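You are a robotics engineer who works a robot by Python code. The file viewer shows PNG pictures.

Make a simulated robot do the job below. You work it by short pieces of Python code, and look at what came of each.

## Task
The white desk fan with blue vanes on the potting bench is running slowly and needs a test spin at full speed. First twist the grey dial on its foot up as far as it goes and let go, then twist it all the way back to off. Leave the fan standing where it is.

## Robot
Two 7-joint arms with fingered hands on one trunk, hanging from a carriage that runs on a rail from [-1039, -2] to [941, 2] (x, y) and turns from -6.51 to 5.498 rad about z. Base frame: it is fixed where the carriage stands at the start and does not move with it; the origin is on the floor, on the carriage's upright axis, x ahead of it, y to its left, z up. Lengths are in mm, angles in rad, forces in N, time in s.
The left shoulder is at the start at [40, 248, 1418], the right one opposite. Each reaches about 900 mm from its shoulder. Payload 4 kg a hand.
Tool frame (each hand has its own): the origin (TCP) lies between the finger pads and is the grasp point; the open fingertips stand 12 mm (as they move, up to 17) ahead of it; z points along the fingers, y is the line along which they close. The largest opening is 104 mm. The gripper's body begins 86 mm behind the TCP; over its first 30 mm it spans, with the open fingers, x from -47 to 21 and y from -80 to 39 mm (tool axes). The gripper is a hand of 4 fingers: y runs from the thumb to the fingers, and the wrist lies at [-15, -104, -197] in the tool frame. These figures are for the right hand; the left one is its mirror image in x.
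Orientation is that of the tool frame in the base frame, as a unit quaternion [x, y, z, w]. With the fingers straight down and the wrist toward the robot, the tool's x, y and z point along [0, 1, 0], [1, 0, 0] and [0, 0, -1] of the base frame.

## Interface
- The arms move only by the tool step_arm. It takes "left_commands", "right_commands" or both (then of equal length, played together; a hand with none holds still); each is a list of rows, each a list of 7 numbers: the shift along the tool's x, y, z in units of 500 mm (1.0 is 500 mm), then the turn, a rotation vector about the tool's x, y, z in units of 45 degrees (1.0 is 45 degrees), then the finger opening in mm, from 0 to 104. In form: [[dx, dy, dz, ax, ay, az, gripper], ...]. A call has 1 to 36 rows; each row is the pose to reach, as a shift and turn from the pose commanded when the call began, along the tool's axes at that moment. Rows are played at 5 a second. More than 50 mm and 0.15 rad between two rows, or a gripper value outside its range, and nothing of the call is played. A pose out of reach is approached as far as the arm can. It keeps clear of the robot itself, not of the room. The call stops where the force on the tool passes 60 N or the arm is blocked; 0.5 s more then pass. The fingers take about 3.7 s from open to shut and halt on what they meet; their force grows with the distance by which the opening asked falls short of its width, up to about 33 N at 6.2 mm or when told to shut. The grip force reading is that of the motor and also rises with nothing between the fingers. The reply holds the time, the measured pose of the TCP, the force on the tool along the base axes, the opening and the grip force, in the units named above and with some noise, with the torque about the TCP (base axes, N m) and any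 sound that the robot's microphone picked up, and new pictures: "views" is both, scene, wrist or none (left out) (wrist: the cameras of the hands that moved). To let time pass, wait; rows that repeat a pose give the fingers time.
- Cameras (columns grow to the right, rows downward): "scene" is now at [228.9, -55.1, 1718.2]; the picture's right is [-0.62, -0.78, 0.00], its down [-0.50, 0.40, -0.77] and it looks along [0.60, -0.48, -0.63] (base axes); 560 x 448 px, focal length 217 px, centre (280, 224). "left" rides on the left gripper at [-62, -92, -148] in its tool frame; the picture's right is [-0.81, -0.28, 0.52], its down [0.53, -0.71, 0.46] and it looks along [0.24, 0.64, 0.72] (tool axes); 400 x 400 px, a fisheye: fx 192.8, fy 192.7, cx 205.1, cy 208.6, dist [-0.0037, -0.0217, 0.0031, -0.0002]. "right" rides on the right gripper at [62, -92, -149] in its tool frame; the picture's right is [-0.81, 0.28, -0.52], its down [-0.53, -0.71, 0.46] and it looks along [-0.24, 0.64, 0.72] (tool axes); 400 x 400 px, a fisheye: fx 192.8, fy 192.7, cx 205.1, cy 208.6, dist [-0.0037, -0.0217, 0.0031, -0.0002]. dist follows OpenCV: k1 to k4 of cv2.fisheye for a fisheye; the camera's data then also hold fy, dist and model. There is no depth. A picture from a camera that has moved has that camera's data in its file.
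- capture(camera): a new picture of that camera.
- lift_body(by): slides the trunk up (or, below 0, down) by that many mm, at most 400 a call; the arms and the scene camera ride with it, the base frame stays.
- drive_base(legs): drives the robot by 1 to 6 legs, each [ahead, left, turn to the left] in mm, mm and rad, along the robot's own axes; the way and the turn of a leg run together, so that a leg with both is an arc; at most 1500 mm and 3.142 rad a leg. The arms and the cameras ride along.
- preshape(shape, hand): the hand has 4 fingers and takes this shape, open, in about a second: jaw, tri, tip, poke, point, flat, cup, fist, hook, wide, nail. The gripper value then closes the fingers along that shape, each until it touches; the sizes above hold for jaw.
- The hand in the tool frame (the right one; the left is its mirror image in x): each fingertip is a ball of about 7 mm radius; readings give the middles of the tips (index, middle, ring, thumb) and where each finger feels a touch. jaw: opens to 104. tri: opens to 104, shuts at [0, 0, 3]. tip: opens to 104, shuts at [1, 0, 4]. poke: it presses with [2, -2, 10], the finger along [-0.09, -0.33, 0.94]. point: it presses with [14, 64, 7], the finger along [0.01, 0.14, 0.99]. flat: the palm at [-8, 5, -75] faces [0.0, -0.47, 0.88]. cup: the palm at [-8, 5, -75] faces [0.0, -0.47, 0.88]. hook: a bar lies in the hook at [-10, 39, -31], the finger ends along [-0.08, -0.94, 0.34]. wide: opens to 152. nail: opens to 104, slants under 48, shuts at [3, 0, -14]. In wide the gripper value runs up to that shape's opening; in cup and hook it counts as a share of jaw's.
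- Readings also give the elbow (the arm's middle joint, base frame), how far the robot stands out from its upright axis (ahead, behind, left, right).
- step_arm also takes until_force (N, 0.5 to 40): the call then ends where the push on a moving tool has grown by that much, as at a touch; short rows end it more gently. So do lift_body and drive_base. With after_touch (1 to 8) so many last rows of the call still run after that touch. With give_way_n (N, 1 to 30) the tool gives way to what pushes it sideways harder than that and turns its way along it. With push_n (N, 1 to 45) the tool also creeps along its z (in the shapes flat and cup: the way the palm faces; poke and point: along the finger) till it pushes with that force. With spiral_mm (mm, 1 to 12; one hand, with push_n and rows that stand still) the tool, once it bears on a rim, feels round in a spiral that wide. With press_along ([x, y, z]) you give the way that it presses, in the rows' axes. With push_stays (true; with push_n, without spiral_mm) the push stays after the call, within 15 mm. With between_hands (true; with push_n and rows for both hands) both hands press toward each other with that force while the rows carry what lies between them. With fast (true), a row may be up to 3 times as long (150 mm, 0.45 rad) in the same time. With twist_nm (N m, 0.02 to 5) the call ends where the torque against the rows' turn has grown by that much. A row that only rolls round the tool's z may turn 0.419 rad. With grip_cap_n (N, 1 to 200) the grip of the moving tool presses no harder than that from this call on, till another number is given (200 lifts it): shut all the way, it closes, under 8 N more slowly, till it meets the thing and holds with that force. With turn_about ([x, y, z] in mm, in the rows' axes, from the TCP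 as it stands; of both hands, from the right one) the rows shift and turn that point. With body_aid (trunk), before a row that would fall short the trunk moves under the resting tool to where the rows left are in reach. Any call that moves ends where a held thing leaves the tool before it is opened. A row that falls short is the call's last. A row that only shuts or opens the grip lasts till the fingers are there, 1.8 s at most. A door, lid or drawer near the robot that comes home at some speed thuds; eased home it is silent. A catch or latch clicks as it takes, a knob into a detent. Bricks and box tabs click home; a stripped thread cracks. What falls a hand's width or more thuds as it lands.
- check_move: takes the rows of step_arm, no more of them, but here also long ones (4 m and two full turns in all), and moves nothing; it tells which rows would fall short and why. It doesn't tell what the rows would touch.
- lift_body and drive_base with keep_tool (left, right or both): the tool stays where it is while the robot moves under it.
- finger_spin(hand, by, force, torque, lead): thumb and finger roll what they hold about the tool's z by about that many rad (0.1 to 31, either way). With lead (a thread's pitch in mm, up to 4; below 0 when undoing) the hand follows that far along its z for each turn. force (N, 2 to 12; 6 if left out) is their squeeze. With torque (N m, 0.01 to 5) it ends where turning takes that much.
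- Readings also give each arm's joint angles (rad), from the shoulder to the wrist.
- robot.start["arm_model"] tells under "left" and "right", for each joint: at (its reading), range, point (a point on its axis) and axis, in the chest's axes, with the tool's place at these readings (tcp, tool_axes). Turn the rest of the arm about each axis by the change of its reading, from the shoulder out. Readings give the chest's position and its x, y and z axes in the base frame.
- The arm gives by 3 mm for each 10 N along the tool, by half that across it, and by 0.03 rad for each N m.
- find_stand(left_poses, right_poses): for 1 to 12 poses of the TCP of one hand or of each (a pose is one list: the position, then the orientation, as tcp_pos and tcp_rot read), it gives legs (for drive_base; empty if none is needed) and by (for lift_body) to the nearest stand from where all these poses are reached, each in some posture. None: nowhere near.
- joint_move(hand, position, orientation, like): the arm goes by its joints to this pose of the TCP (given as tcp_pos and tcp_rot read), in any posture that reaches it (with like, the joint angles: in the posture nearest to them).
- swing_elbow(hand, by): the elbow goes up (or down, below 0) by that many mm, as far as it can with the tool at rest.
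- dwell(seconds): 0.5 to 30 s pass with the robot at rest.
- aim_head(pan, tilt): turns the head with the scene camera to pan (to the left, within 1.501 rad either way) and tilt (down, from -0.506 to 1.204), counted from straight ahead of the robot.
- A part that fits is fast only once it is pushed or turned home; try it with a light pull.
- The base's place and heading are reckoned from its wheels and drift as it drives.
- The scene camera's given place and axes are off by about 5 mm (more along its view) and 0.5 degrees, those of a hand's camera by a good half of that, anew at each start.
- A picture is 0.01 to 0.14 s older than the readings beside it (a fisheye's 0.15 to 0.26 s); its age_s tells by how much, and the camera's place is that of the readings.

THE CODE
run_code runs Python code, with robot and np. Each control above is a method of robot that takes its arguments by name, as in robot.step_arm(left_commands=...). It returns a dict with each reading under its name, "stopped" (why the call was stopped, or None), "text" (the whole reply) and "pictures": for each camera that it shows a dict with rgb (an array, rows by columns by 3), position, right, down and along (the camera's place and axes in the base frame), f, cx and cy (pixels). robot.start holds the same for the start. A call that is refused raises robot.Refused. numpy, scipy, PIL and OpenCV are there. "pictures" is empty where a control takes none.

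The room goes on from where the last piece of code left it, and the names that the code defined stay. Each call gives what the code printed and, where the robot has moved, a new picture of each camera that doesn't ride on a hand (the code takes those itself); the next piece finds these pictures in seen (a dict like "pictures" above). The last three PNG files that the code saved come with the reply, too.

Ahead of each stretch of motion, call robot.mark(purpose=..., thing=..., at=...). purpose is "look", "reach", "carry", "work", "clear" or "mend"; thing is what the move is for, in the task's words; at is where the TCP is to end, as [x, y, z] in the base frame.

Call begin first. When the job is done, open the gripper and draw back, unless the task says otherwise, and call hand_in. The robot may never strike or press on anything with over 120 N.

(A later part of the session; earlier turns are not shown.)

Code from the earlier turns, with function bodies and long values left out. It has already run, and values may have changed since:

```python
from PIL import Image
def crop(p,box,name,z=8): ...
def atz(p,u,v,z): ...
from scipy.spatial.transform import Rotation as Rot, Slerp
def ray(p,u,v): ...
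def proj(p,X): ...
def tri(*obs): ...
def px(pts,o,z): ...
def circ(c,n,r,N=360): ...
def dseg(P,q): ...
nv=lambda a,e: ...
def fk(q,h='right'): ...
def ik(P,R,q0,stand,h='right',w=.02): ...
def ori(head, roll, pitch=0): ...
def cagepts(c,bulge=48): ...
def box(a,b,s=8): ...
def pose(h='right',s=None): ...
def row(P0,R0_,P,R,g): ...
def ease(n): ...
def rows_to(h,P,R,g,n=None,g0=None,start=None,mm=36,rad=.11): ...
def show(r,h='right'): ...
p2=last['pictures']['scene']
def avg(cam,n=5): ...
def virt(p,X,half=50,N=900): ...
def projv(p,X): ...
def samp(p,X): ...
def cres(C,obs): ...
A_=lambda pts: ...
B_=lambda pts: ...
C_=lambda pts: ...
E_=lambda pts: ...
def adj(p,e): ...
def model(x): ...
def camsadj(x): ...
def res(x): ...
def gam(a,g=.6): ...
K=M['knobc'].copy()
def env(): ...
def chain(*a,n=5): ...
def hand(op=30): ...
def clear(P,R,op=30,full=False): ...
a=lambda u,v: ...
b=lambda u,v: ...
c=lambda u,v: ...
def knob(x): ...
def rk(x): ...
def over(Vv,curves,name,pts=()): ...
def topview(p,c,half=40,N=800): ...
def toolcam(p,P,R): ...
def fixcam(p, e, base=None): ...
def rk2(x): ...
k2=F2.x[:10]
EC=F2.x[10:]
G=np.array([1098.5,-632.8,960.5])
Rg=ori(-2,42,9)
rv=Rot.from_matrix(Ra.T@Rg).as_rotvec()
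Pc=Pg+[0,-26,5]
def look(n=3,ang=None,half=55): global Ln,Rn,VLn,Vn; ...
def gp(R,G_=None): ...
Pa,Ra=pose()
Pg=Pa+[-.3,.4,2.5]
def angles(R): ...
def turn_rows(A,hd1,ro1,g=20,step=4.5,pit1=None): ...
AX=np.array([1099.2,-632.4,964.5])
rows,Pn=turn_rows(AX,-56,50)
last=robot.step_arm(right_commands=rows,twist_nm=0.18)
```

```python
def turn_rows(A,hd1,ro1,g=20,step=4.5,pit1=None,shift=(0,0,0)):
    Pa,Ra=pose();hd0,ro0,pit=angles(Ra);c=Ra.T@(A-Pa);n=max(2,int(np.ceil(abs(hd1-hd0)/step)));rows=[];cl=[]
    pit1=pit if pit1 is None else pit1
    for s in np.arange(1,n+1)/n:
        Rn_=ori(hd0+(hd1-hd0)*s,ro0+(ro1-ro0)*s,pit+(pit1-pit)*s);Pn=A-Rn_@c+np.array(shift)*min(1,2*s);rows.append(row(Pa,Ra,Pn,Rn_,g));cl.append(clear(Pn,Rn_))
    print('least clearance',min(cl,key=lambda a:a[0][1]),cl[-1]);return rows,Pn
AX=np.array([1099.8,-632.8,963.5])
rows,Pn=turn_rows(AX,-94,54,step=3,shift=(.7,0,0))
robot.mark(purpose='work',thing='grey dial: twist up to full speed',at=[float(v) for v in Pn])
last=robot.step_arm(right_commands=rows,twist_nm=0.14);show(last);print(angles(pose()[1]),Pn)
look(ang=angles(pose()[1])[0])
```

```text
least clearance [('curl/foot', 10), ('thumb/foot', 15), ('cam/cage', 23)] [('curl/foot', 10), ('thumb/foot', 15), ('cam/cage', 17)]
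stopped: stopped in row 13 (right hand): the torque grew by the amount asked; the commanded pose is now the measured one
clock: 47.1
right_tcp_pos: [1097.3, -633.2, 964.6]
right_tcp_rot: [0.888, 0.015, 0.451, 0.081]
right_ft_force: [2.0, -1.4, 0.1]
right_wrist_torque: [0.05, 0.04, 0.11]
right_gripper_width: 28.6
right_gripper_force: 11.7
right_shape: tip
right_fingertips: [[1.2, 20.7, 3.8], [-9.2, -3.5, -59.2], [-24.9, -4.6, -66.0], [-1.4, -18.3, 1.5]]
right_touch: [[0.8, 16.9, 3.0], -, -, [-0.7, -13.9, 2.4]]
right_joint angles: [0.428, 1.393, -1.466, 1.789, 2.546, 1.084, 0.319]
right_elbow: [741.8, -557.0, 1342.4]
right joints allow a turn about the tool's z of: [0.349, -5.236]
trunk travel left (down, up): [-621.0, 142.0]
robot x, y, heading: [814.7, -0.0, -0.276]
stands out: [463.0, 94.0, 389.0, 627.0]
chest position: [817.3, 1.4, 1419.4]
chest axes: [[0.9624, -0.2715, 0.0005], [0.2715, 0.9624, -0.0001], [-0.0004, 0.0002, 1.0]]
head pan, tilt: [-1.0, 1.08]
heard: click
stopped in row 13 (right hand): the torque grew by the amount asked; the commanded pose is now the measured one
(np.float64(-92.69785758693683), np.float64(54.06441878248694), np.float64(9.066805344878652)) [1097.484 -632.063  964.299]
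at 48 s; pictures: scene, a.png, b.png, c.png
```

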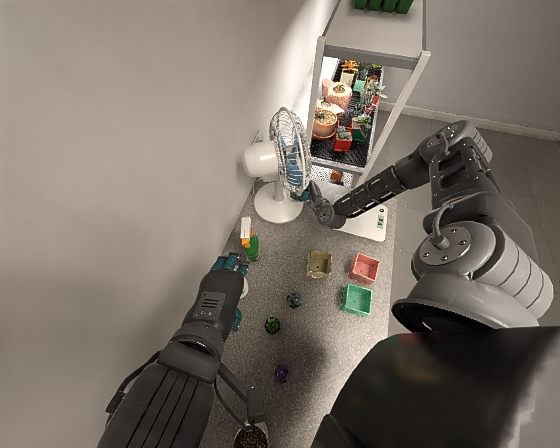

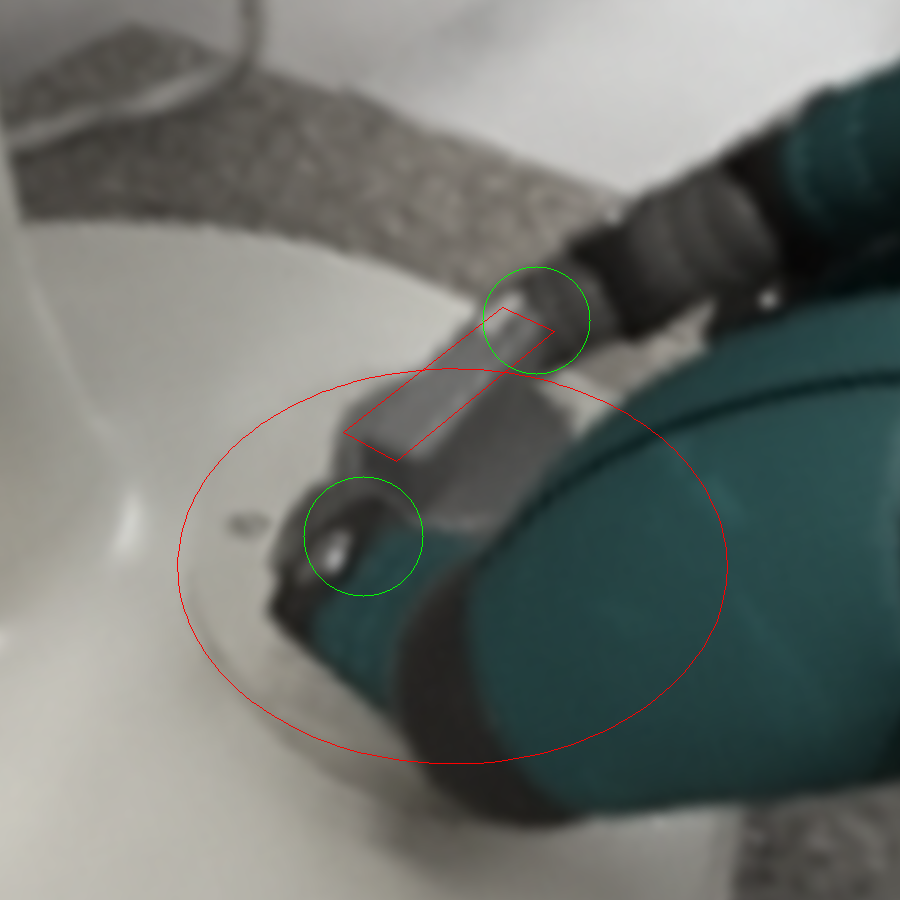

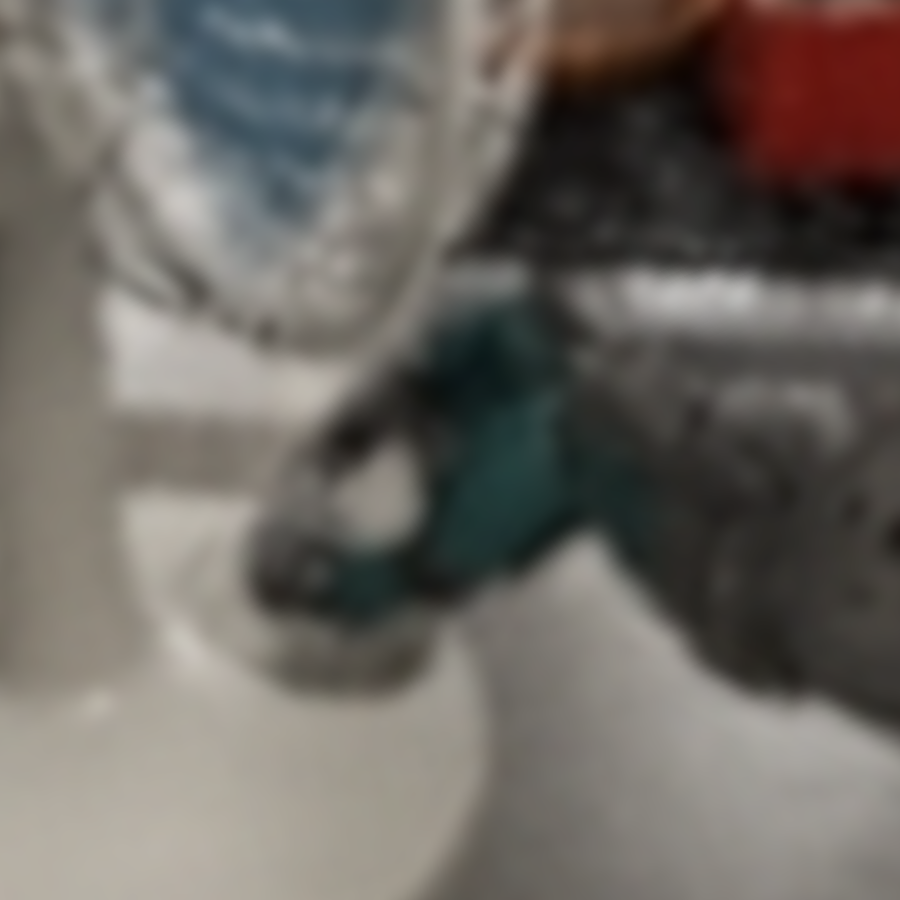

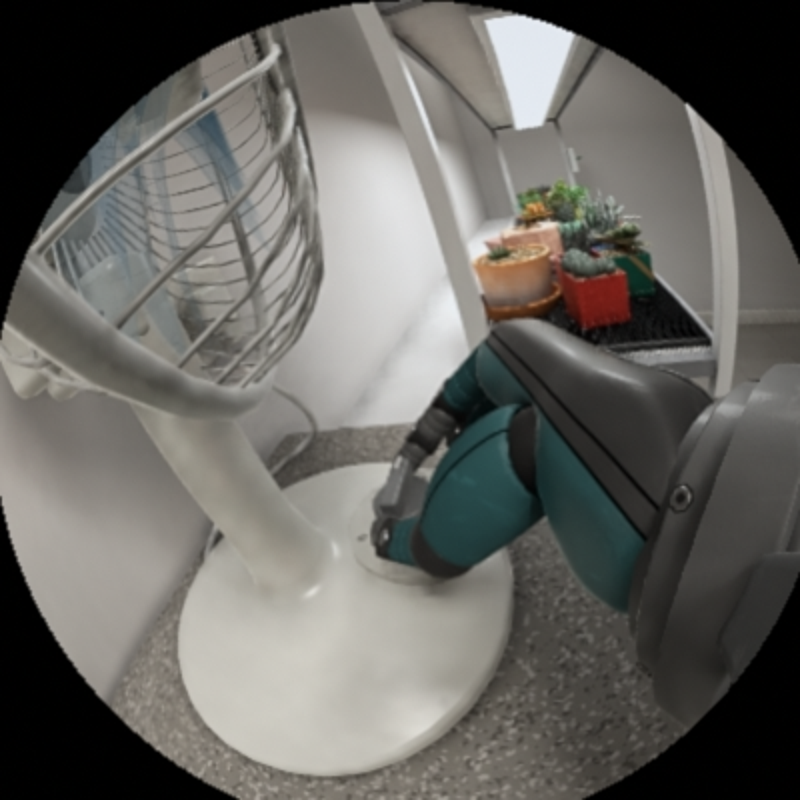

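```python
Pa,Ra=pose();Rb=ori(-85,53,9);CT=np.array([.3,1.3,2.6]);AX=np.array([1099.4,-633.2,964.5]);Pb=AX-Rb@CT;print(Pb,clear(Pb,Rb,54))
robot.mark(purpose='clear',thing='grey dial: let go at full speed',at=[float(v) for v in Pb])
Rm=ori(-88,53.6,9)
last=robot.step_arm(right_commands=[row(Pa,Ra,Pa,Rm,36),row(Pa,Ra,(Pa+Pb)/2,ori(-86.5,53.3,9),44),row(Pa,Ra,Pb,Rb,54)]);show(last)
last=robot.dwell(seconds=3);show(last)
look(ang=-84)
```

```text
[1097.022 -631.911  965.605] [('curl/foot', 12), ('thumb/foot', 18), ('cam/cage', 23)]
stopped: None
clock: 49.2
right_tcp_pos: [1096.2, -630.1, 965.1]
right_tcp_rot: [0.891, 0.073, 0.445, 0.053]
right_ft_force: [-0.2, 0.9, -0.7]
right_wrist_torque: [0.01, -0.06, -0.03]
right_gripper_width: 51.3
right_gripper_force: 0.1
right_shape: tip
right_fingertips: [[-0.2, 34.6, 3.6], [-9.4, -4.7, -52.3], [-24.9, -6.3, -58.6], [-0.1, -33.3, 3.7]]
right_joint angles: [0.421, 1.433, -1.473, 1.775, 2.433, 0.967, 0.354]
right_elbow: [733.0, -561.1, 1350.9]
right joints allow a turn about the tool's z of: [0.349, -5.236]
trunk travel left (down, up): [-621.0, 142.0]
robot x, y, heading: [814.7, -0.0, -0.276]
stands out: [468.0, 94.0, 389.0, 629.0]
chest position: [817.0, 1.5, 1419.4]
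chest axes: [[0.9625, -0.2715, 0.0], [0.2715, 0.9625, 0.0], [0.0, 0.0, 1.0]]
head pan, tilt: [-1.0, 1.08]
stopped: None
clock: 52.3
right_tcp_pos: [1096.4, -630.2, 965.2]
right_tcp_rot: [0.891, 0.072, 0.445, 0.052]
right_ft_force: [0.2, 0.6, 0.5]
right_mean force: [0.2, -0.19, -0.11]
right_wrist_torque: [0.0, 0.03, -0.02]
right_gripper_width: 54.6
right_gripper_force: 0.0
right_shape: tip
right_fingertips: [[0.1, 35.0, 4.2], [-8.9, -4.3, -47.4], [-25.6, -6.8, -56.0], [0.1, -34.6, 2.7]]
right_joint angles: [0.421, 1.433, -1.473, 1.775, 2.433, 0.969, 0.354]
right_elbow: [733.0, -561.1, 1350.9]
trunk travel left (down, up): [-621.0, 142.0]
robot x, y, heading: [814.7, -0.0, -0.274]
stands out: [468.0, 94.0, 389.0, 629.0]
chest position: [817.0, 1.6, 1419.4]
chest axes: [[0.9625, -0.2714, 0.0], [0.2714, 0.9625, 0.0], [0.0, 0.0, 1.0]]
head pan, tilt: [-1.0, 1.08]
at 53 s; pictures: scene, a.png, b.png, c.png
```

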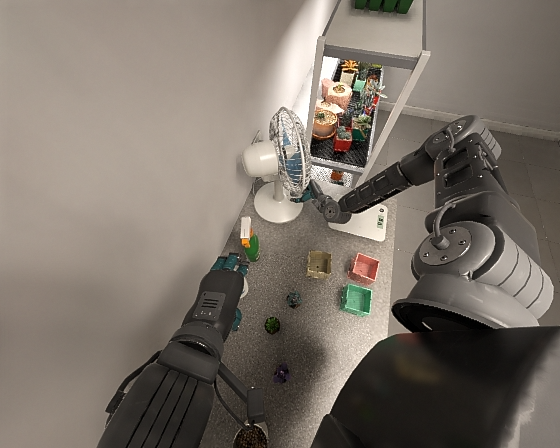

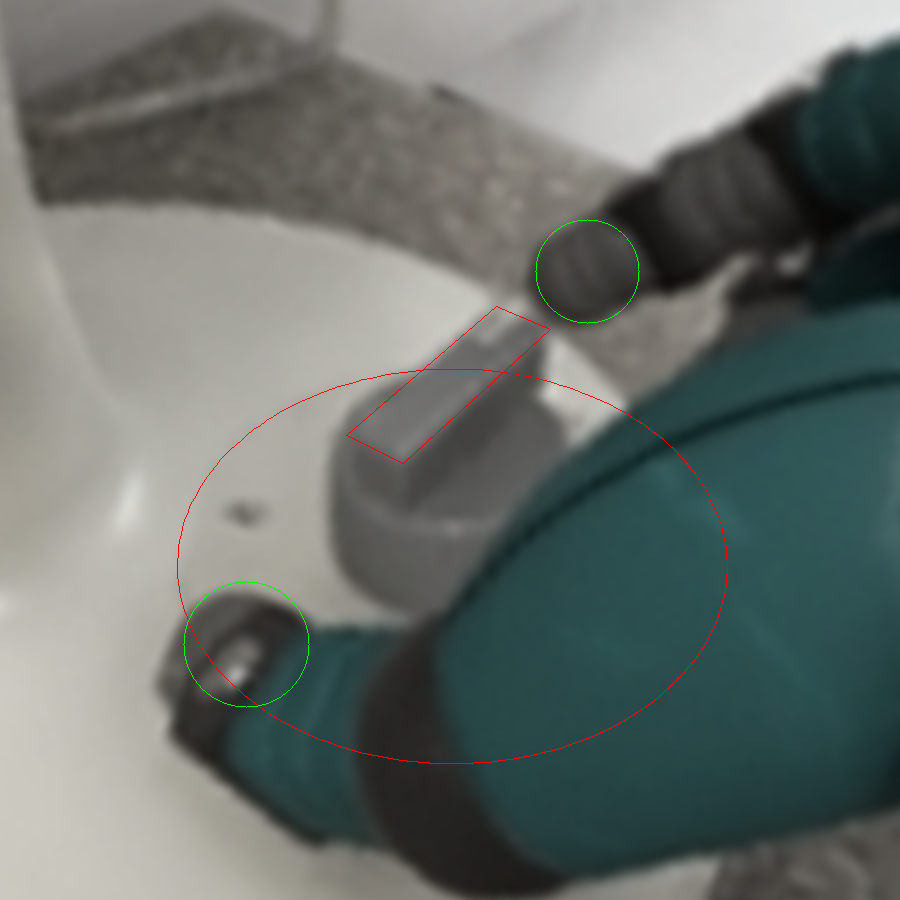

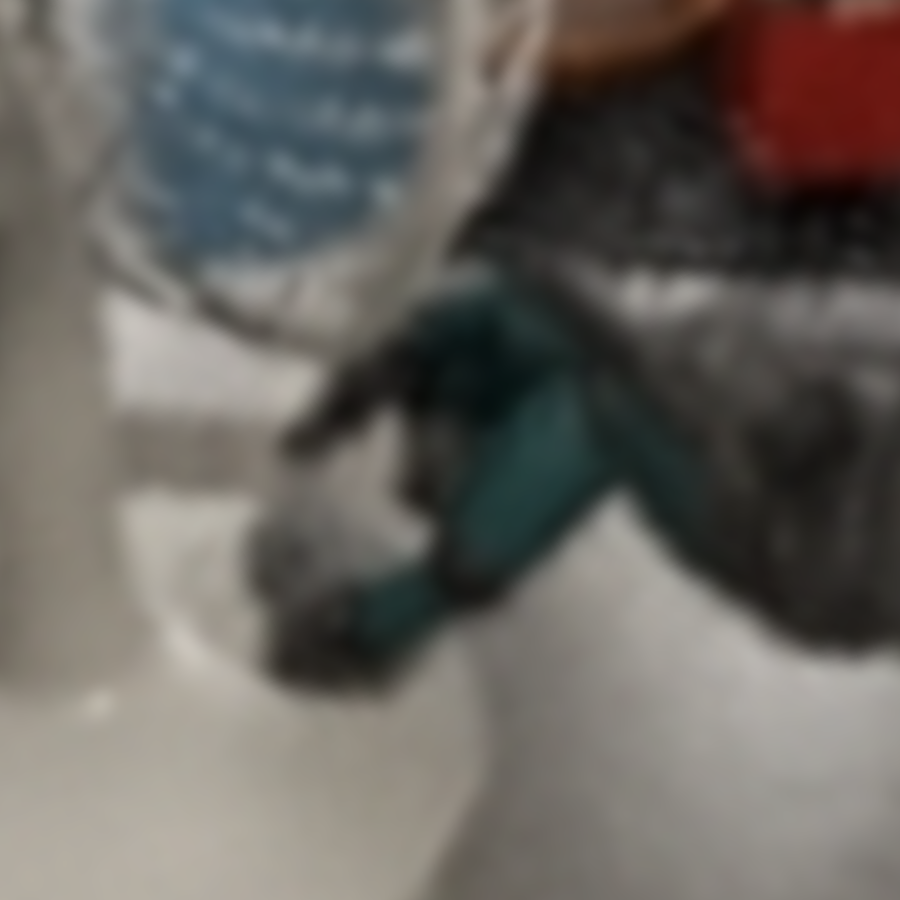

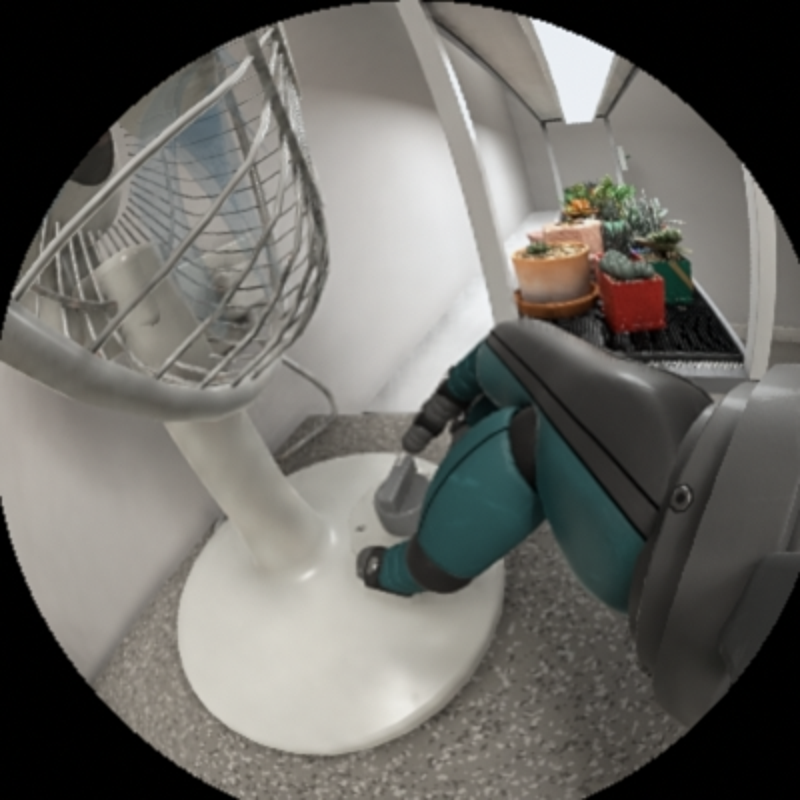

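```python
AX=np.array([1099.1,-632.8,964.0]);Pa,Ra=pose();Pb=AX-Ra@CT
robot.mark(purpose='reach',thing='grey dial on the fan',at=[float(v) for v in Pb])
last=robot.step_arm(right_commands=[row(Pa,Ra,Pb,Ra,46),row(Pa,Ra,Pb,Ra,20)],grip_cap_n=12);show(last)
ok=26<last['right_gripper_width']<33 and last['right_gripper_force']>8 and np.linalg.norm(last['right_ft_force'])<6
if ok:
    rows,Pn=turn_rows(AX,2,42)
    print(robot.check_move(right_commands=rows)['text'].split('\n')[0])
    robot.mark(purpose='work',thing='grey dial: twist back to off',at=[float(v) for v in Pn])
    last=robot.step_arm(right_commands=rows,twist_nm=0.14);show(last);print(angles(pose()[1]),Pn)
look(ang=angles(pose()[1])[0])
```

```text
stopped: None
clock: 54.8
right_tcp_pos: [1097.1, -634.6, 965.4]
right_tcp_rot: [0.891, 0.072, 0.445, 0.053]
right_ft_force: [1.4, -2.9, 0.6]
right_wrist_torque: [0.03, -0.04, 0.0]
right_gripper_width: 29.3
right_gripper_force: 11.7
right_shape: tip
right_fingertips: [[0.8, 19.6, 3.7], [-9.1, -3.7, -52.1], [-25.0, -7.2, -61.2], [0.1, -20.0, 1.7]]
right_touch: [[-0.3, 16.6, 3.2], -, -, [-0.2, -14.5, 3.0]]
right_joint angles: [0.422, 1.435, -1.471, 1.768, 2.433, 0.962, 0.354]
right_elbow: [733.0, -561.1, 1350.9]
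right joints allow a turn about the tool's z of: [0.349, -5.236]
trunk travel left (down, up): [-621.0, 142.0]
robot x, y, heading: [814.7, -0.0, -0.274]
stands out: [464.0, 94.0, 389.0, 629.0]
chest position: [817.1, 1.3, 1419.4]
chest axes: [[0.9625, -0.2714, 0.0002], [0.2714, 0.9625, -0.0003], [-0.0001, 0.0004, 1.0]]
head pan, tilt: [-1.0, 1.08]
least clearance [('curl/foot', 12), ('thumb/foot', 17), ('cam/cage', 24)] [('palm/cage', 12), ('index/cage', 15), ('curl/foot', 19)]
every row is in reach
stopped: None
clock: 59.5
right_tcp_pos: [1098.2, -633.6, 966.7]
right_tcp_rot: [0.628, 0.688, 0.298, -0.206]
right_ft_force: [-1.8, -4.9, -1.6]
right_wrist_torque: [0.01, 0.1, 0.01]
right_gripper_width: 31.1
right_gripper_force: 12.3
right_shape: tip
right_fingertips: [[0.1, 18.7, 2.4], [-8.3, -3.2, -59.3], [-24.4, -4.5, -66.2], [-0.9, -22.4, 1.7]]
right_touch: [[-0.1, 13.5, 1.4], -, -, [-0.7, -17.3, 1.6]]
right_joint angles: [0.792, 1.141, -1.593, 0.702, 0.016, 1.237, 1.801]
right_elbow: [820.5, -551.3, 1304.9]
right joints allow a turn about the tool's z of: [0.873, -0.175]
trunk travel left (down, up): [-621.0, 142.0]
robot x, y, heading: [814.7, -0.0, -0.276]
stands out: [500.0, 94.0, 389.0, 762.0]
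chest position: [817.0, 1.1, 1419.4]
chest axes: [[0.9624, -0.2715, 0.0001], [0.2715, 0.9624, -0.0006], [0.0, 0.0006, 1.0]]
head pan, tilt: [-1.0, 1.08]
heard: click
(np.float64(1.891476397843046), np.float64(41.76745988625412), np.float64(8.712027167857539)) [1100.735 -634.639  965.773]
at 60 s; pictures: scene, a.png, b.png, c.png
```

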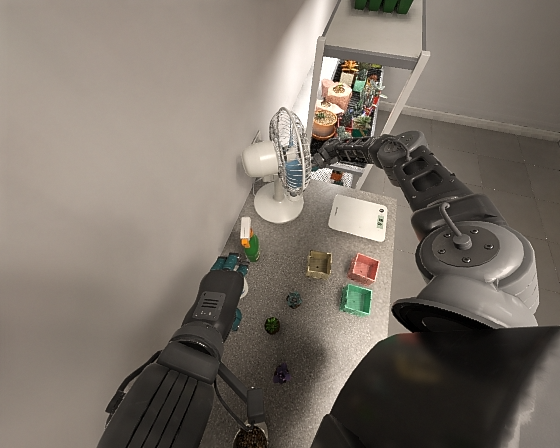

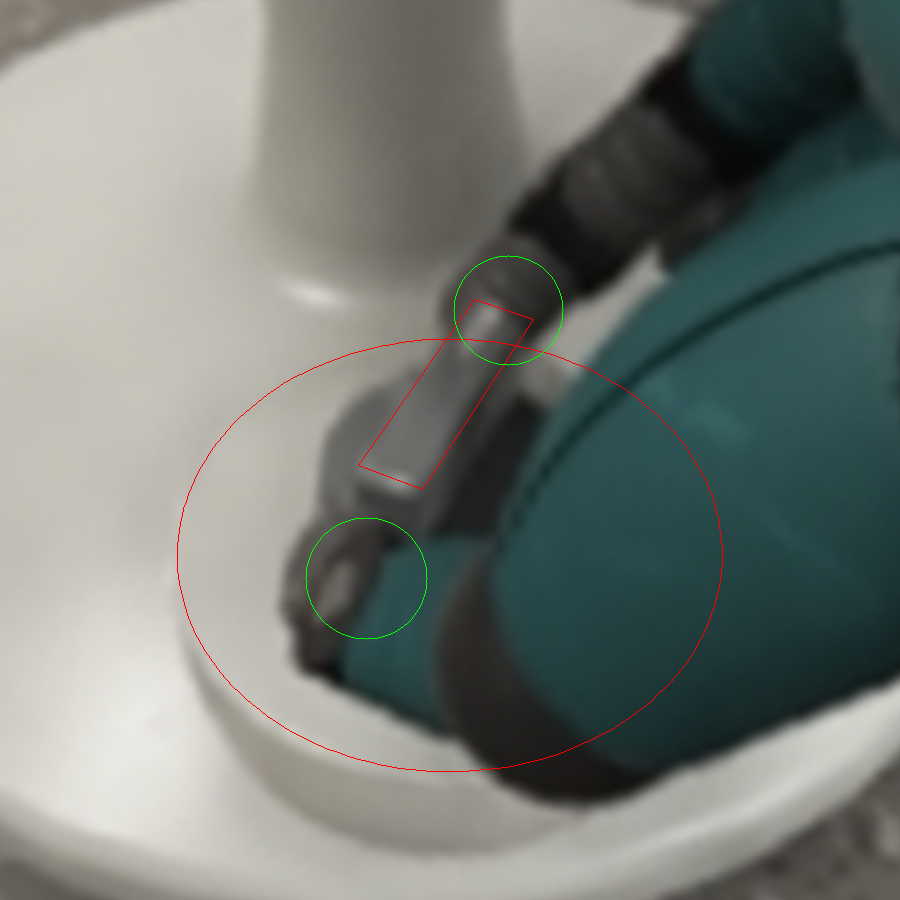

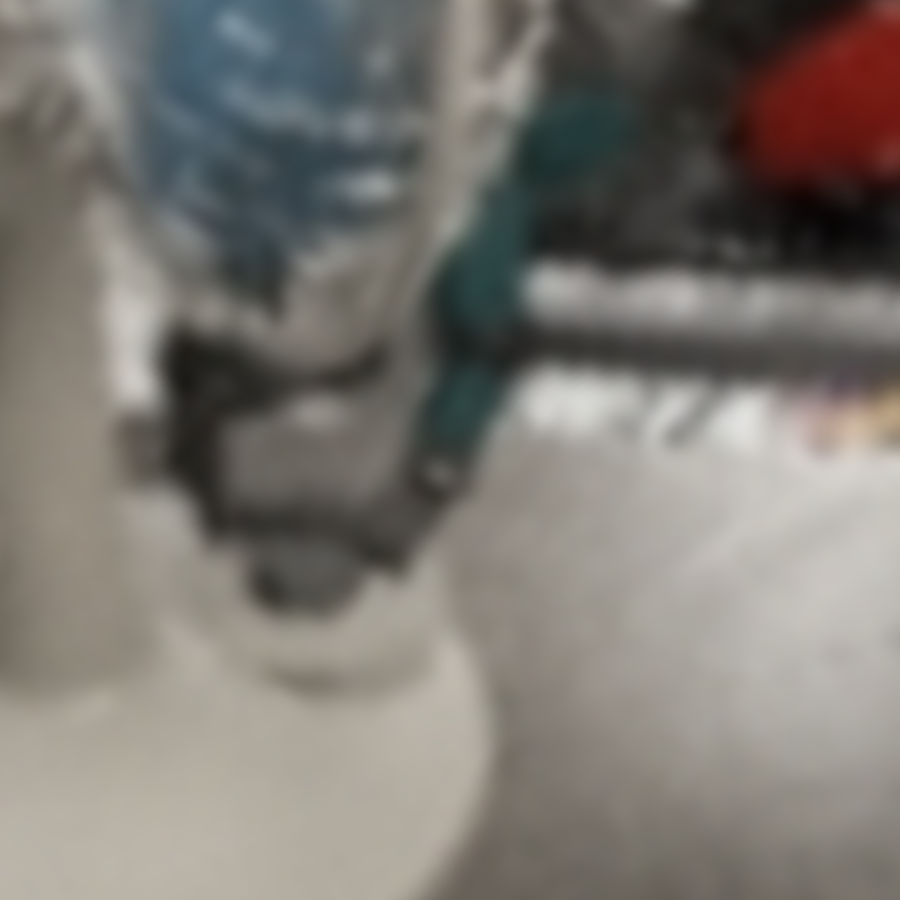

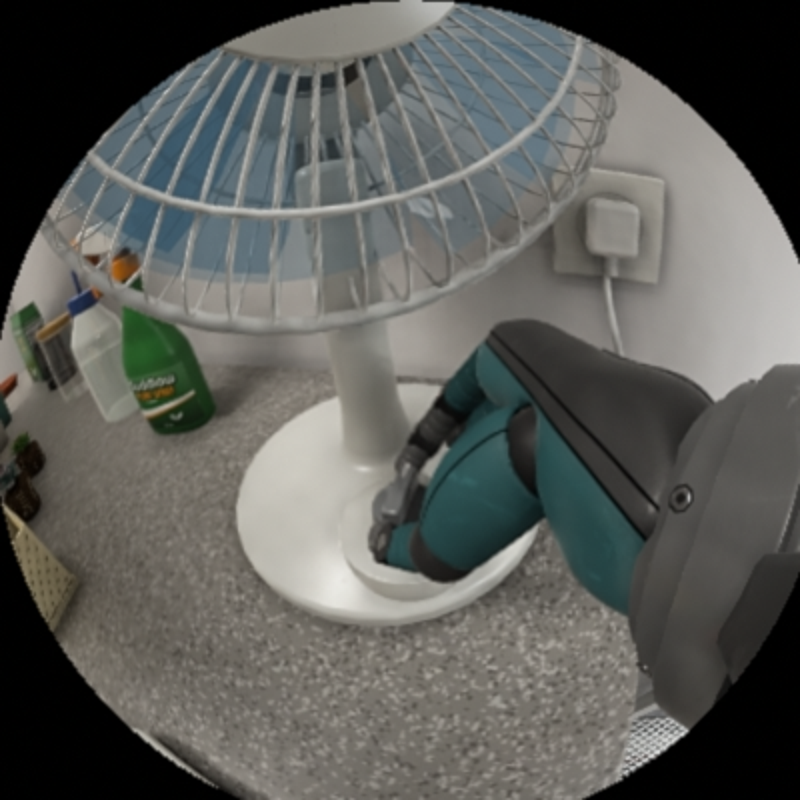

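```python
Pa,Ra=pose();Pcmd=np.array([1100.6,-633.2,966.0]);hd0,ro0,pi0=angles(Ra);AX=np.array([1098.2,-632.2,0]);rows=[]
rows.append(row(Pcmd,Ra,Pcmd+[-1.2,-.5,0],Ra,46))
for s in ease(9):
    Rn_=ori(hd0+(-47-hd0)*s,ro0+(45-ro0)*s,pi0*(1-s));Pn=AX+[0,0,964.5-6*s]-Rn_@CT
    rows.append(row(Pcmd,Ra,Pn,Rn_,46));print(clear(Pn,Rn_,46)[:2],(Pn+Rn_@[-5.2,-34,12.3])[2].round(1))
robot.mark(purpose='reach',thing='grey dial: new grip for the rest of the twist',at=[float(v) for v in Pn])
last=robot.step_arm(right_commands=[rows[0]]+rows);show(last);print(Pn)
look(ang=2)
```

```text
[('palm/cage', 15), ('index/cage', 18)] 948.3
[('palm/cage', 17), ('curl/foot', 18)] 948.2
[('curl/foot', 17), ('thumb/foot', 20)] 948.2
[('curl/foot', 15), ('thumb/foot', 20)] 948.1
[('curl/foot', 14), ('thumb/foot', 20)] 948.0
[('curl/foot', 13), ('thumb/foot', 20)] 947.9
[('curl/foot', 12), ('thumb/foot', 20)] 947.8
[('curl/foot', 11), ('index/foot', 19)] 947.8
[('curl/foot', 10), ('index/foot', 18)] 947.8
stopped: None
clock: 63.1
right_tcp_pos: [1095.6, -631.7, 959.2]
right_tcp_rot: [0.857, 0.339, 0.362, -0.142]
right_ft_force: [0.3, 0.4, 0.4]
right_wrist_torque: [0.01, -0.03, 0.0]
right_gripper_width: 44.0
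right_gripper_force: 0.0
right_shape: tip
right_fingertips: [[0.7, 29.8, 3.8], [-7.8, -3.6, -49.4], [-25.4, -6.3, -56.0], [0.4, -31.1, 3.1]]
right_joint angles: [0.483, 1.494, -1.435, 1.466, 1.014, 0.407, 1.436]
right_elbow: [729.7, -565.3, 1369.3]
right joints allow a turn about the tool's z of: [0.349, -1.396]
trunk travel left (down, up): [-621.0, 142.0]
robot x, y, heading: [814.7, -0.0, -0.274]
stands out: [481.0, 94.0, 389.0, 668.0]
chest position: [817.0, 1.5, 1419.4]
chest axes: [[0.9625, -0.2714, 0.0], [0.2714, 0.9625, -0.0001], [0.0, 0.0, 1.0]]
head pan, tilt: [-1.0, 1.08]
[1095.814 -632.648  960.126]
at 64 s; pictures: scene, a.png, b.png, c.png
```

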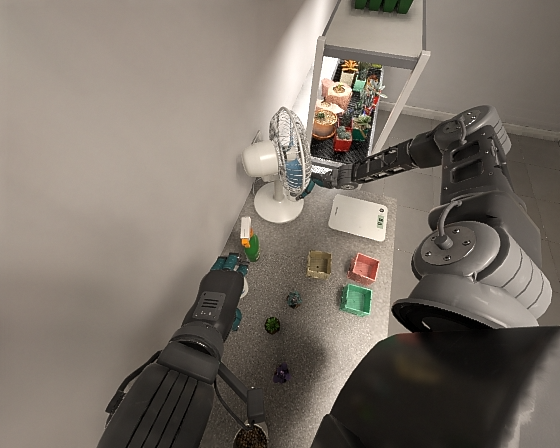

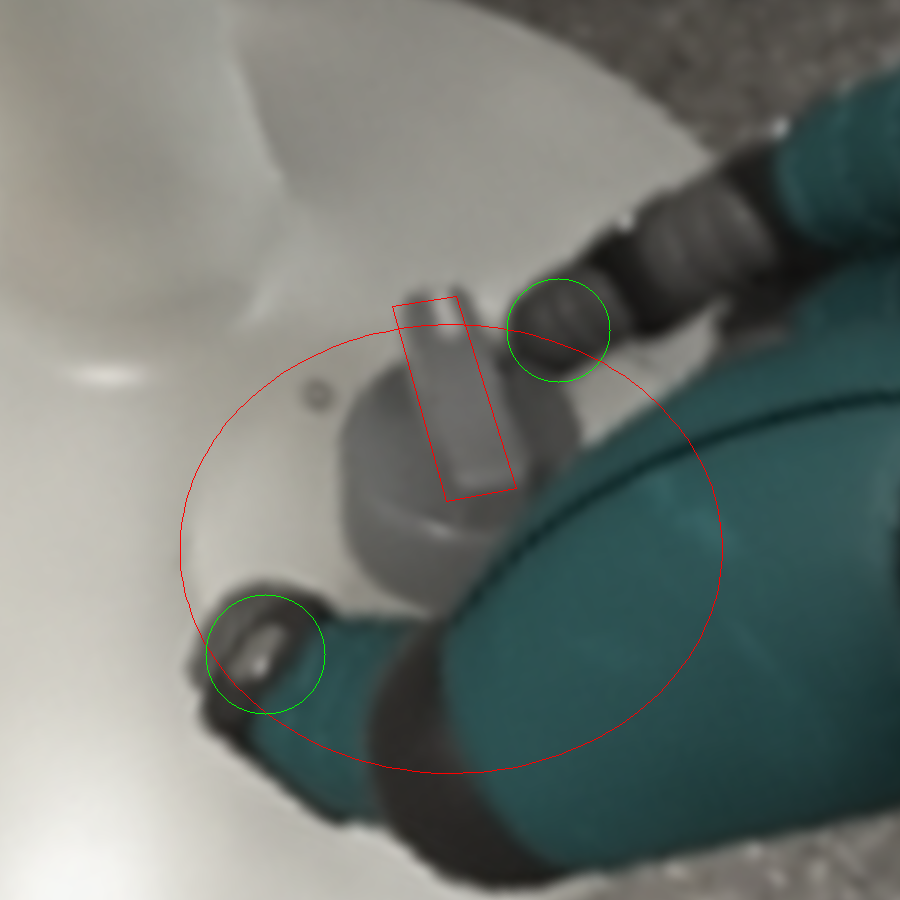

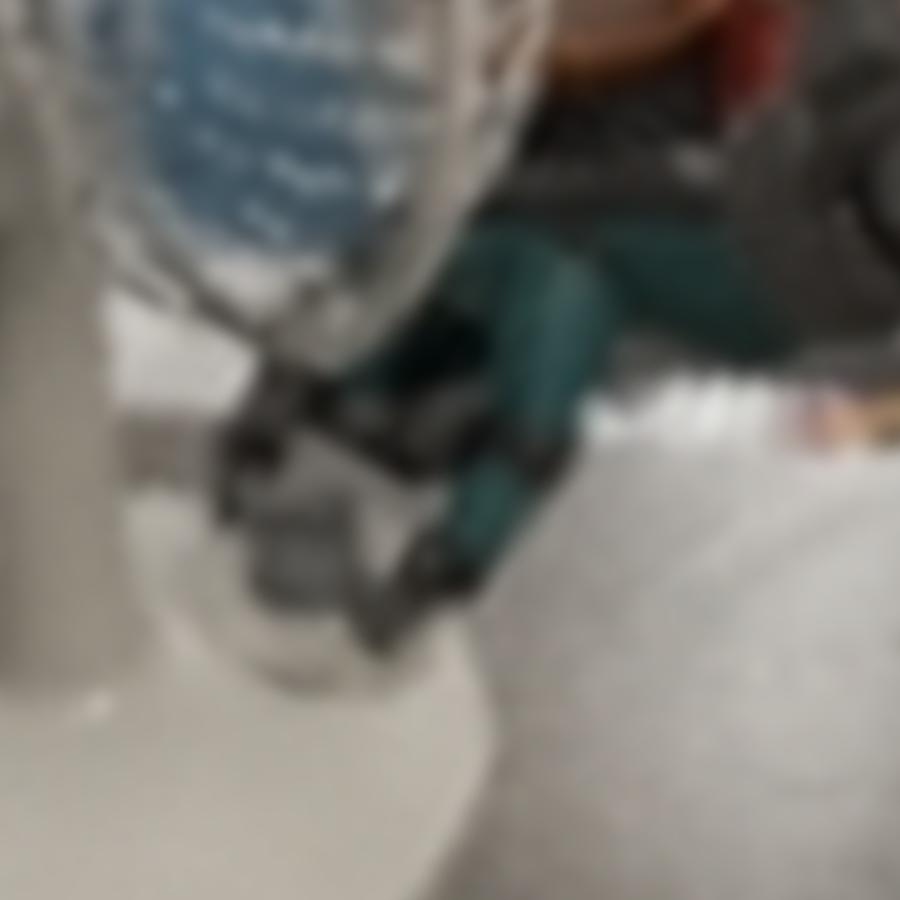

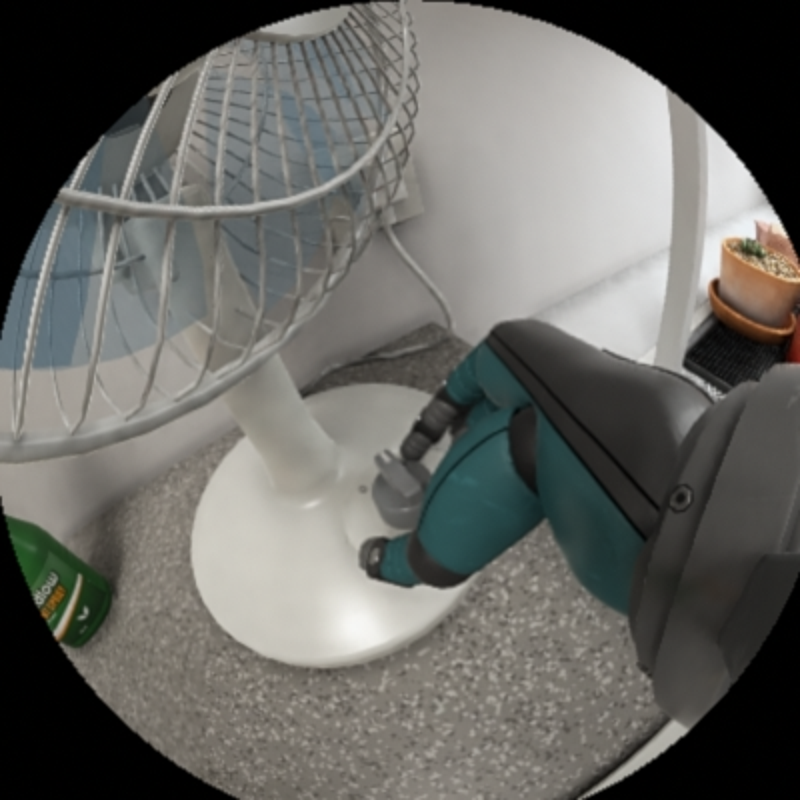

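```python
Pa,Ra=pose();Pb=Pa+[1,-.8,0]
robot.mark(purpose='reach',thing='grey dial on the fan',at=[float(v) for v in Pb])
last=robot.step_arm(right_commands=[row(Pa,Ra,Pb,Ra,20)],grip_cap_n=12);show(last)
ok=26<last['right_gripper_width']<33 and last['right_gripper_force']>8 and np.linalg.norm(last['right_ft_force'])<6
if ok:
    AX=np.array([1099.2,-632.9,957.6])
    rows,Pn=turn_rows(AX,0,44.5,step=3)
    robot.mark(purpose='work',thing='grey dial: twist back to off',at=[float(v) for v in Pn])
    last=robot.step_arm(right_commands=rows,twist_nm=0.12);show(last);print(angles(pose()[1]),Pn)
look(ang=36)
```

```text
stopped: None
clock: 64.8
right_tcp_pos: [1097.2, -632.4, 959.1]
right_tcp_rot: [0.855, 0.34, 0.363, -0.143]
right_ft_force: [2.7, -1.7, 0.0]
right_wrist_torque: [0.02, 0.01, 0.02]
right_gripper_width: 31.7
right_gripper_force: 11.9
right_shape: tip
right_fingertips: [[0.8, 22.3, 3.9], [-8.2, -4.0, -48.5], [-25.3, -7.2, -56.6], [0.0, -19.9, 1.8]]
right_touch: [[-1.2, 17.6, 3.7], -, -, -]
right_joint angles: [0.485, 1.492, -1.435, 1.463, 1.005, 0.408, 1.443]
right_elbow: [729.7, -565.3, 1369.3]
right joints allow a turn about the tool's z of: [2.967, -1.396]
trunk travel left (down, up): [-621.0, 142.0]
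robot x, y, heading: [814.7, -0.0, -0.274]
stands out: [477.0, 94.0, 389.0, 668.0]
chest position: [817.2, 1.5, 1419.4]
chest axes: [[0.9625, -0.2713, 0.0003], [0.2713, 0.9625, 0.0], [-0.0003, 0.0, 1.0]]
head pan, tilt: [-1.0, 1.08]
least clearance [('curl/foot', 8), ('index/foot', 17), ('thumb/foot', 17)] [('curl/foot', 9), ('index/foot', 17), ('thumb/foot', 17)]
stopped: stopped in row 15 (right hand): the torque grew by the amount asked; the commanded pose is now the measured one
clock: 68.4
right_tcp_pos: [1096.9, -634.4, 959.7]
right_tcp_rot: [0.698, 0.607, 0.286, -0.249]
right_ft_force: [1.7, -0.1, 0.6]
right_wrist_torque: [-0.03, 0.0, -0.1]
right_gripper_width: 25.2
right_gripper_force: 11.8
right_shape: tip
right_fingertips: [[-0.1, 20.1, 3.7], [-8.8, -2.0, -59.9], [-24.8, -5.3, -66.2], [1.3, -19.0, 2.9]]
right_touch: [[-0.2, 16.4, 4.3], -, -, [0.6, -14.4, 1.9]]
right_joint angles: [0.81, 1.215, -1.637, 0.846, 0.012, 1.059, 2.002]
right_elbow: [804.7, -557.3, 1321.1]
right joints allow a turn about the tool's z of: [0.698, -0.349]
trunk travel left (down, up): [-621.0, 142.0]
robot x, y, heading: [814.7, -0.0, -0.274]
stands out: [495.0, 94.0, 389.0, 751.0]
chest position: [817.2, 1.6, 1419.7]
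chest axes: [[0.9625, -0.2714, 0.0003], [0.2714, 0.9625, 0.0001], [-0.0003, -0.0001, 1.0]]
head pan, tilt: [-1.0, 1.08]
heard: click
stopped in row 15 (right hand): the torque grew by the amount asked; the commanded pose is now the measured one
(np.float64(-7.968361374408407), np.float64(44.58190249260535), np.float64(-0.0229309244254992)) [1097.464 -633.974  959.128]
at 68 s; pictures: scene, a.png, b.png, c.png
```

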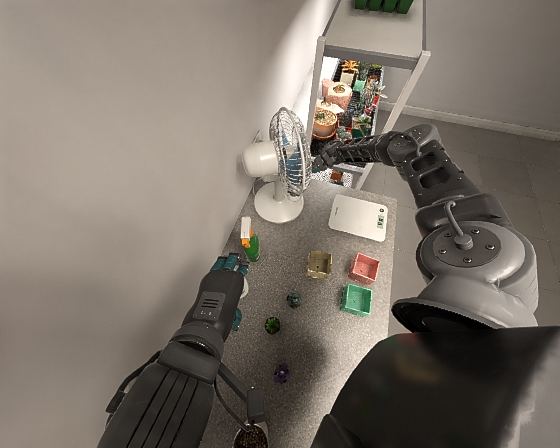

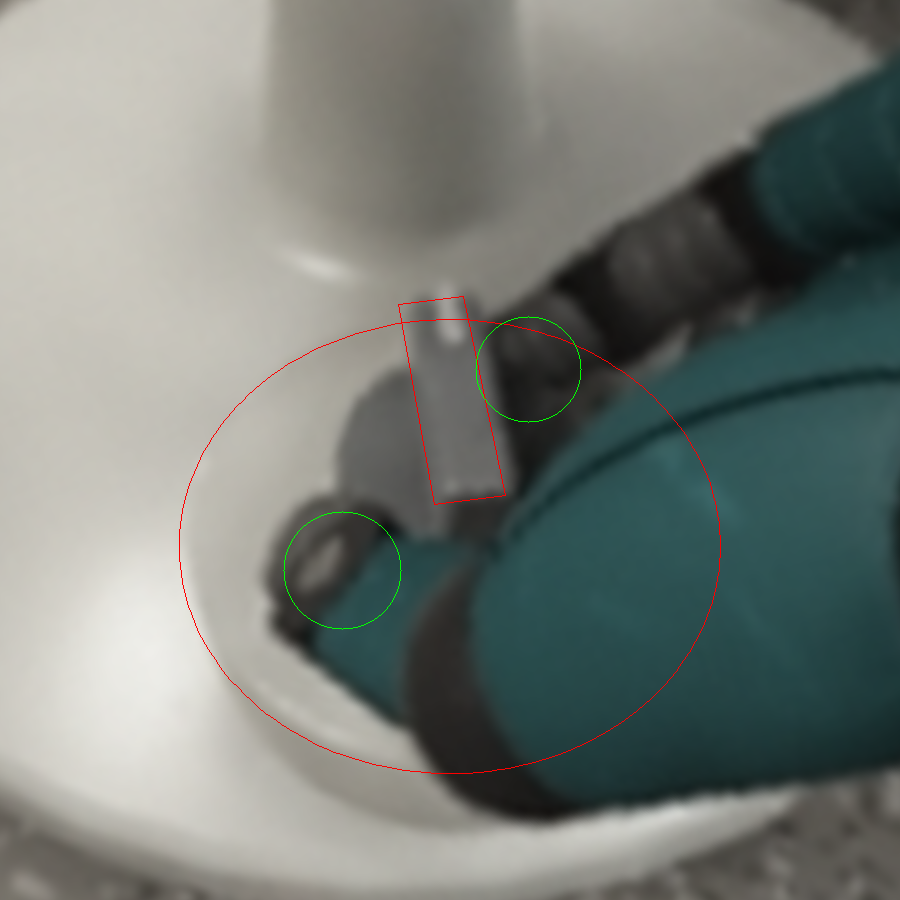

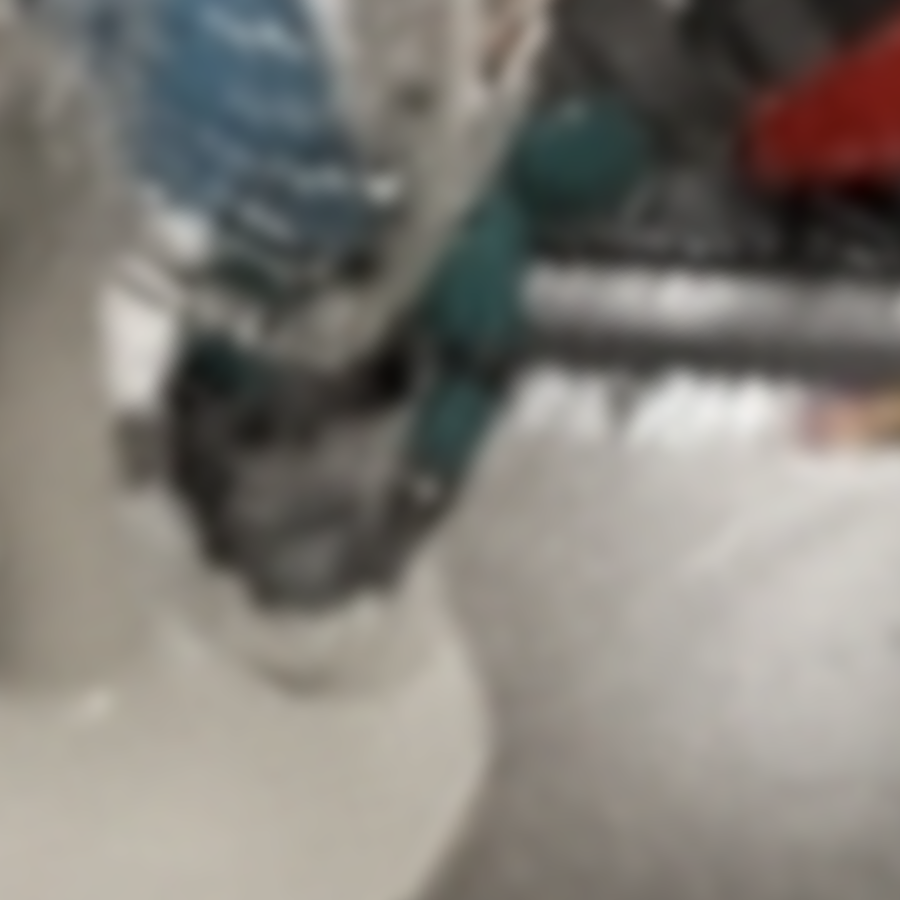

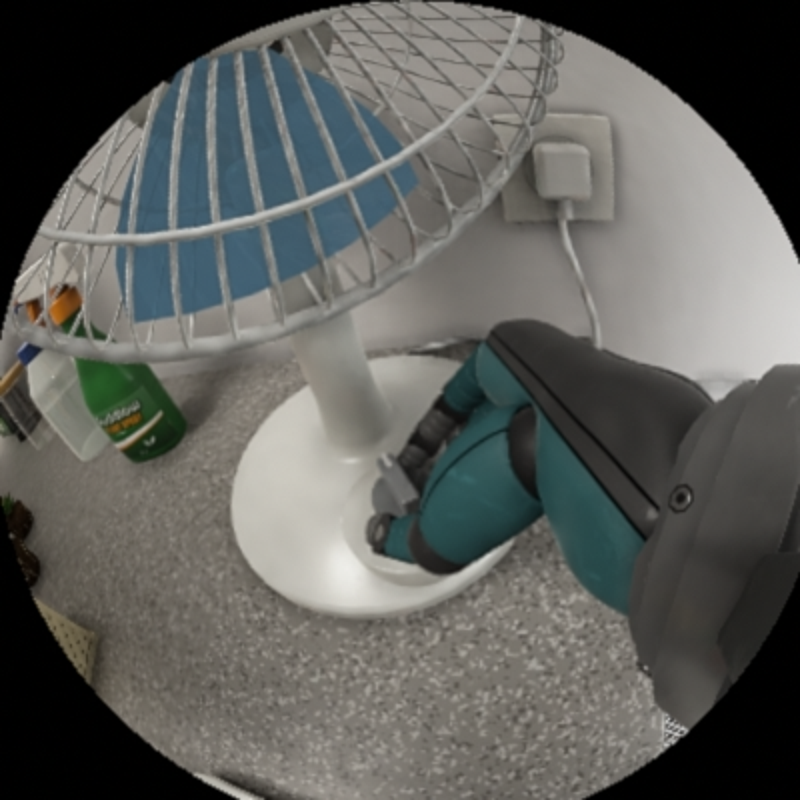

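```python
Pa,Ra=pose();Pe=np.array([965,-690,1040.]);Re=ori(-8,25,8);rv=Rot.from_matrix(Ra.T@Re).as_rotvec()
c1=Pa+[-8,-55,14];c2=Pa+[-60,-70,40];rows=[row(Pa,Ra,Pa+[0,0,1],Ra,48)]*3
AXp=np.array([1099.2,-633])
for s in ease(12):
    Pn=(1-s)**3*Pa+3*s*(1-s)**2*c1+3*s*s*(1-s)*c2+s**3*Pe;Rn_=Ra@Rot.from_rotvec(rv*s*s).as_matrix();g=48+40*s*s
    rows.append(row(Pa,Ra,Pn,Rn_,g));print(Pn.round(),clear(Pn,Rn_,g)[0],[round(np.linalg.norm((Pn+Rn_@[0,y,4])[:2]-AXp)-22) for y in (g/2+6,-g/2-6)])
print(robot.check_move(right_commands=rows)['text'].split('\n')[0])
robot.mark(purpose='clear',thing='grey dial: let go at off',at=[float(v) for v in Pe])
last=robot.step_arm(right_commands=rows[1:]);show(last)
Rf=fixcam(avg('right',4),EC);Vf=virt(Rf,G,55);kk=k2.copy();kk[7]=np.radians(36);m=knob(kk);over(Vf,[m['pod'],m['ridge']],'a.png')
crop(Rf,(0,0,400,400),'b.png',2)
pf=robot.capture(camera='scene')['pictures']['scene']
Image.fromarray(np.hstack([p2['rgb'][95:340,200:410],pf['rgb'][95:340,200:410]])).resize((1260,735),Image.BICUBIC).save('c.png')
```

```text
[1095. -643.  962.] ('curl/foot', 16) [6, 11]
[1092. -653.  965.] ('curl/foot', 24) [9, 17]
[1087. -663.  970.] ('index/foot', 31) [15, 26]
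[1079. -673.  975.] ('index/foot', 39) [21, 39]
[1068. -682.  982.] ('index/foot', 48) [29, 54]
[1055. -688.  990.] ('index/cage', 54) [36, 70]
[1040. -693.  999.] ('index/cage', 58) [44, 87]
[1023. -695. 1008.] ('index/cage', 65) [53, 105]
[1006. -695. 1017.] ('index/cage', 71) [61, 123]
[ 990. -694. 1026.] ('index/cage', 77) [69, 140]
[ 976. -692. 1034.] ('index/cage', 83) [77, 155]
[ 965. -690. 1040.] ('index/cage', 88) [83, 167]
every row is in reach
stopped: None
clock: 72.4
right_tcp_pos: [963.2, -689.0, 1039.9]
right_tcp_rot: [0.726, 0.65, 0.207, -0.091]
right_ft_force: [-0.3, -0.1, 0.3]
right_wrist_torque: [0.0, -0.02, 0.01]
right_gripper_width: 89.6
right_gripper_force: 0.0
right_shape: tip
right_fingertips: [[0.6, 51.1, 3.5], [-9.1, -3.8, -47.1], [-25.4, -7.2, -55.5], [0.0, -51.1, 3.7]]
right_joint angles: [0.749, 1.749, -1.63, 1.347, 0.119, 0.853, 1.611]
right_elbow: [677.5, -553.4, 1437.3]
right joints allow a turn about the tool's z of: [1.571, -1.396]
trunk travel left (down, up): [-621.0, 142.0]
robot x, y, heading: [814.7, -0.0, -0.274]
stands out: [389.0, 94.0, 389.0, 794.0]
chest position: [816.9, 1.5, 1419.7]
chest axes: [[0.9625, -0.2714, -0.0001], [0.2714, 0.9625, -0.0001], [0.0001, 0.0001, 1.0]]
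head pan, tilt: [-1.0, 1.08]
at 72 s; pictures: scene, a.png, b.png, c.png
```

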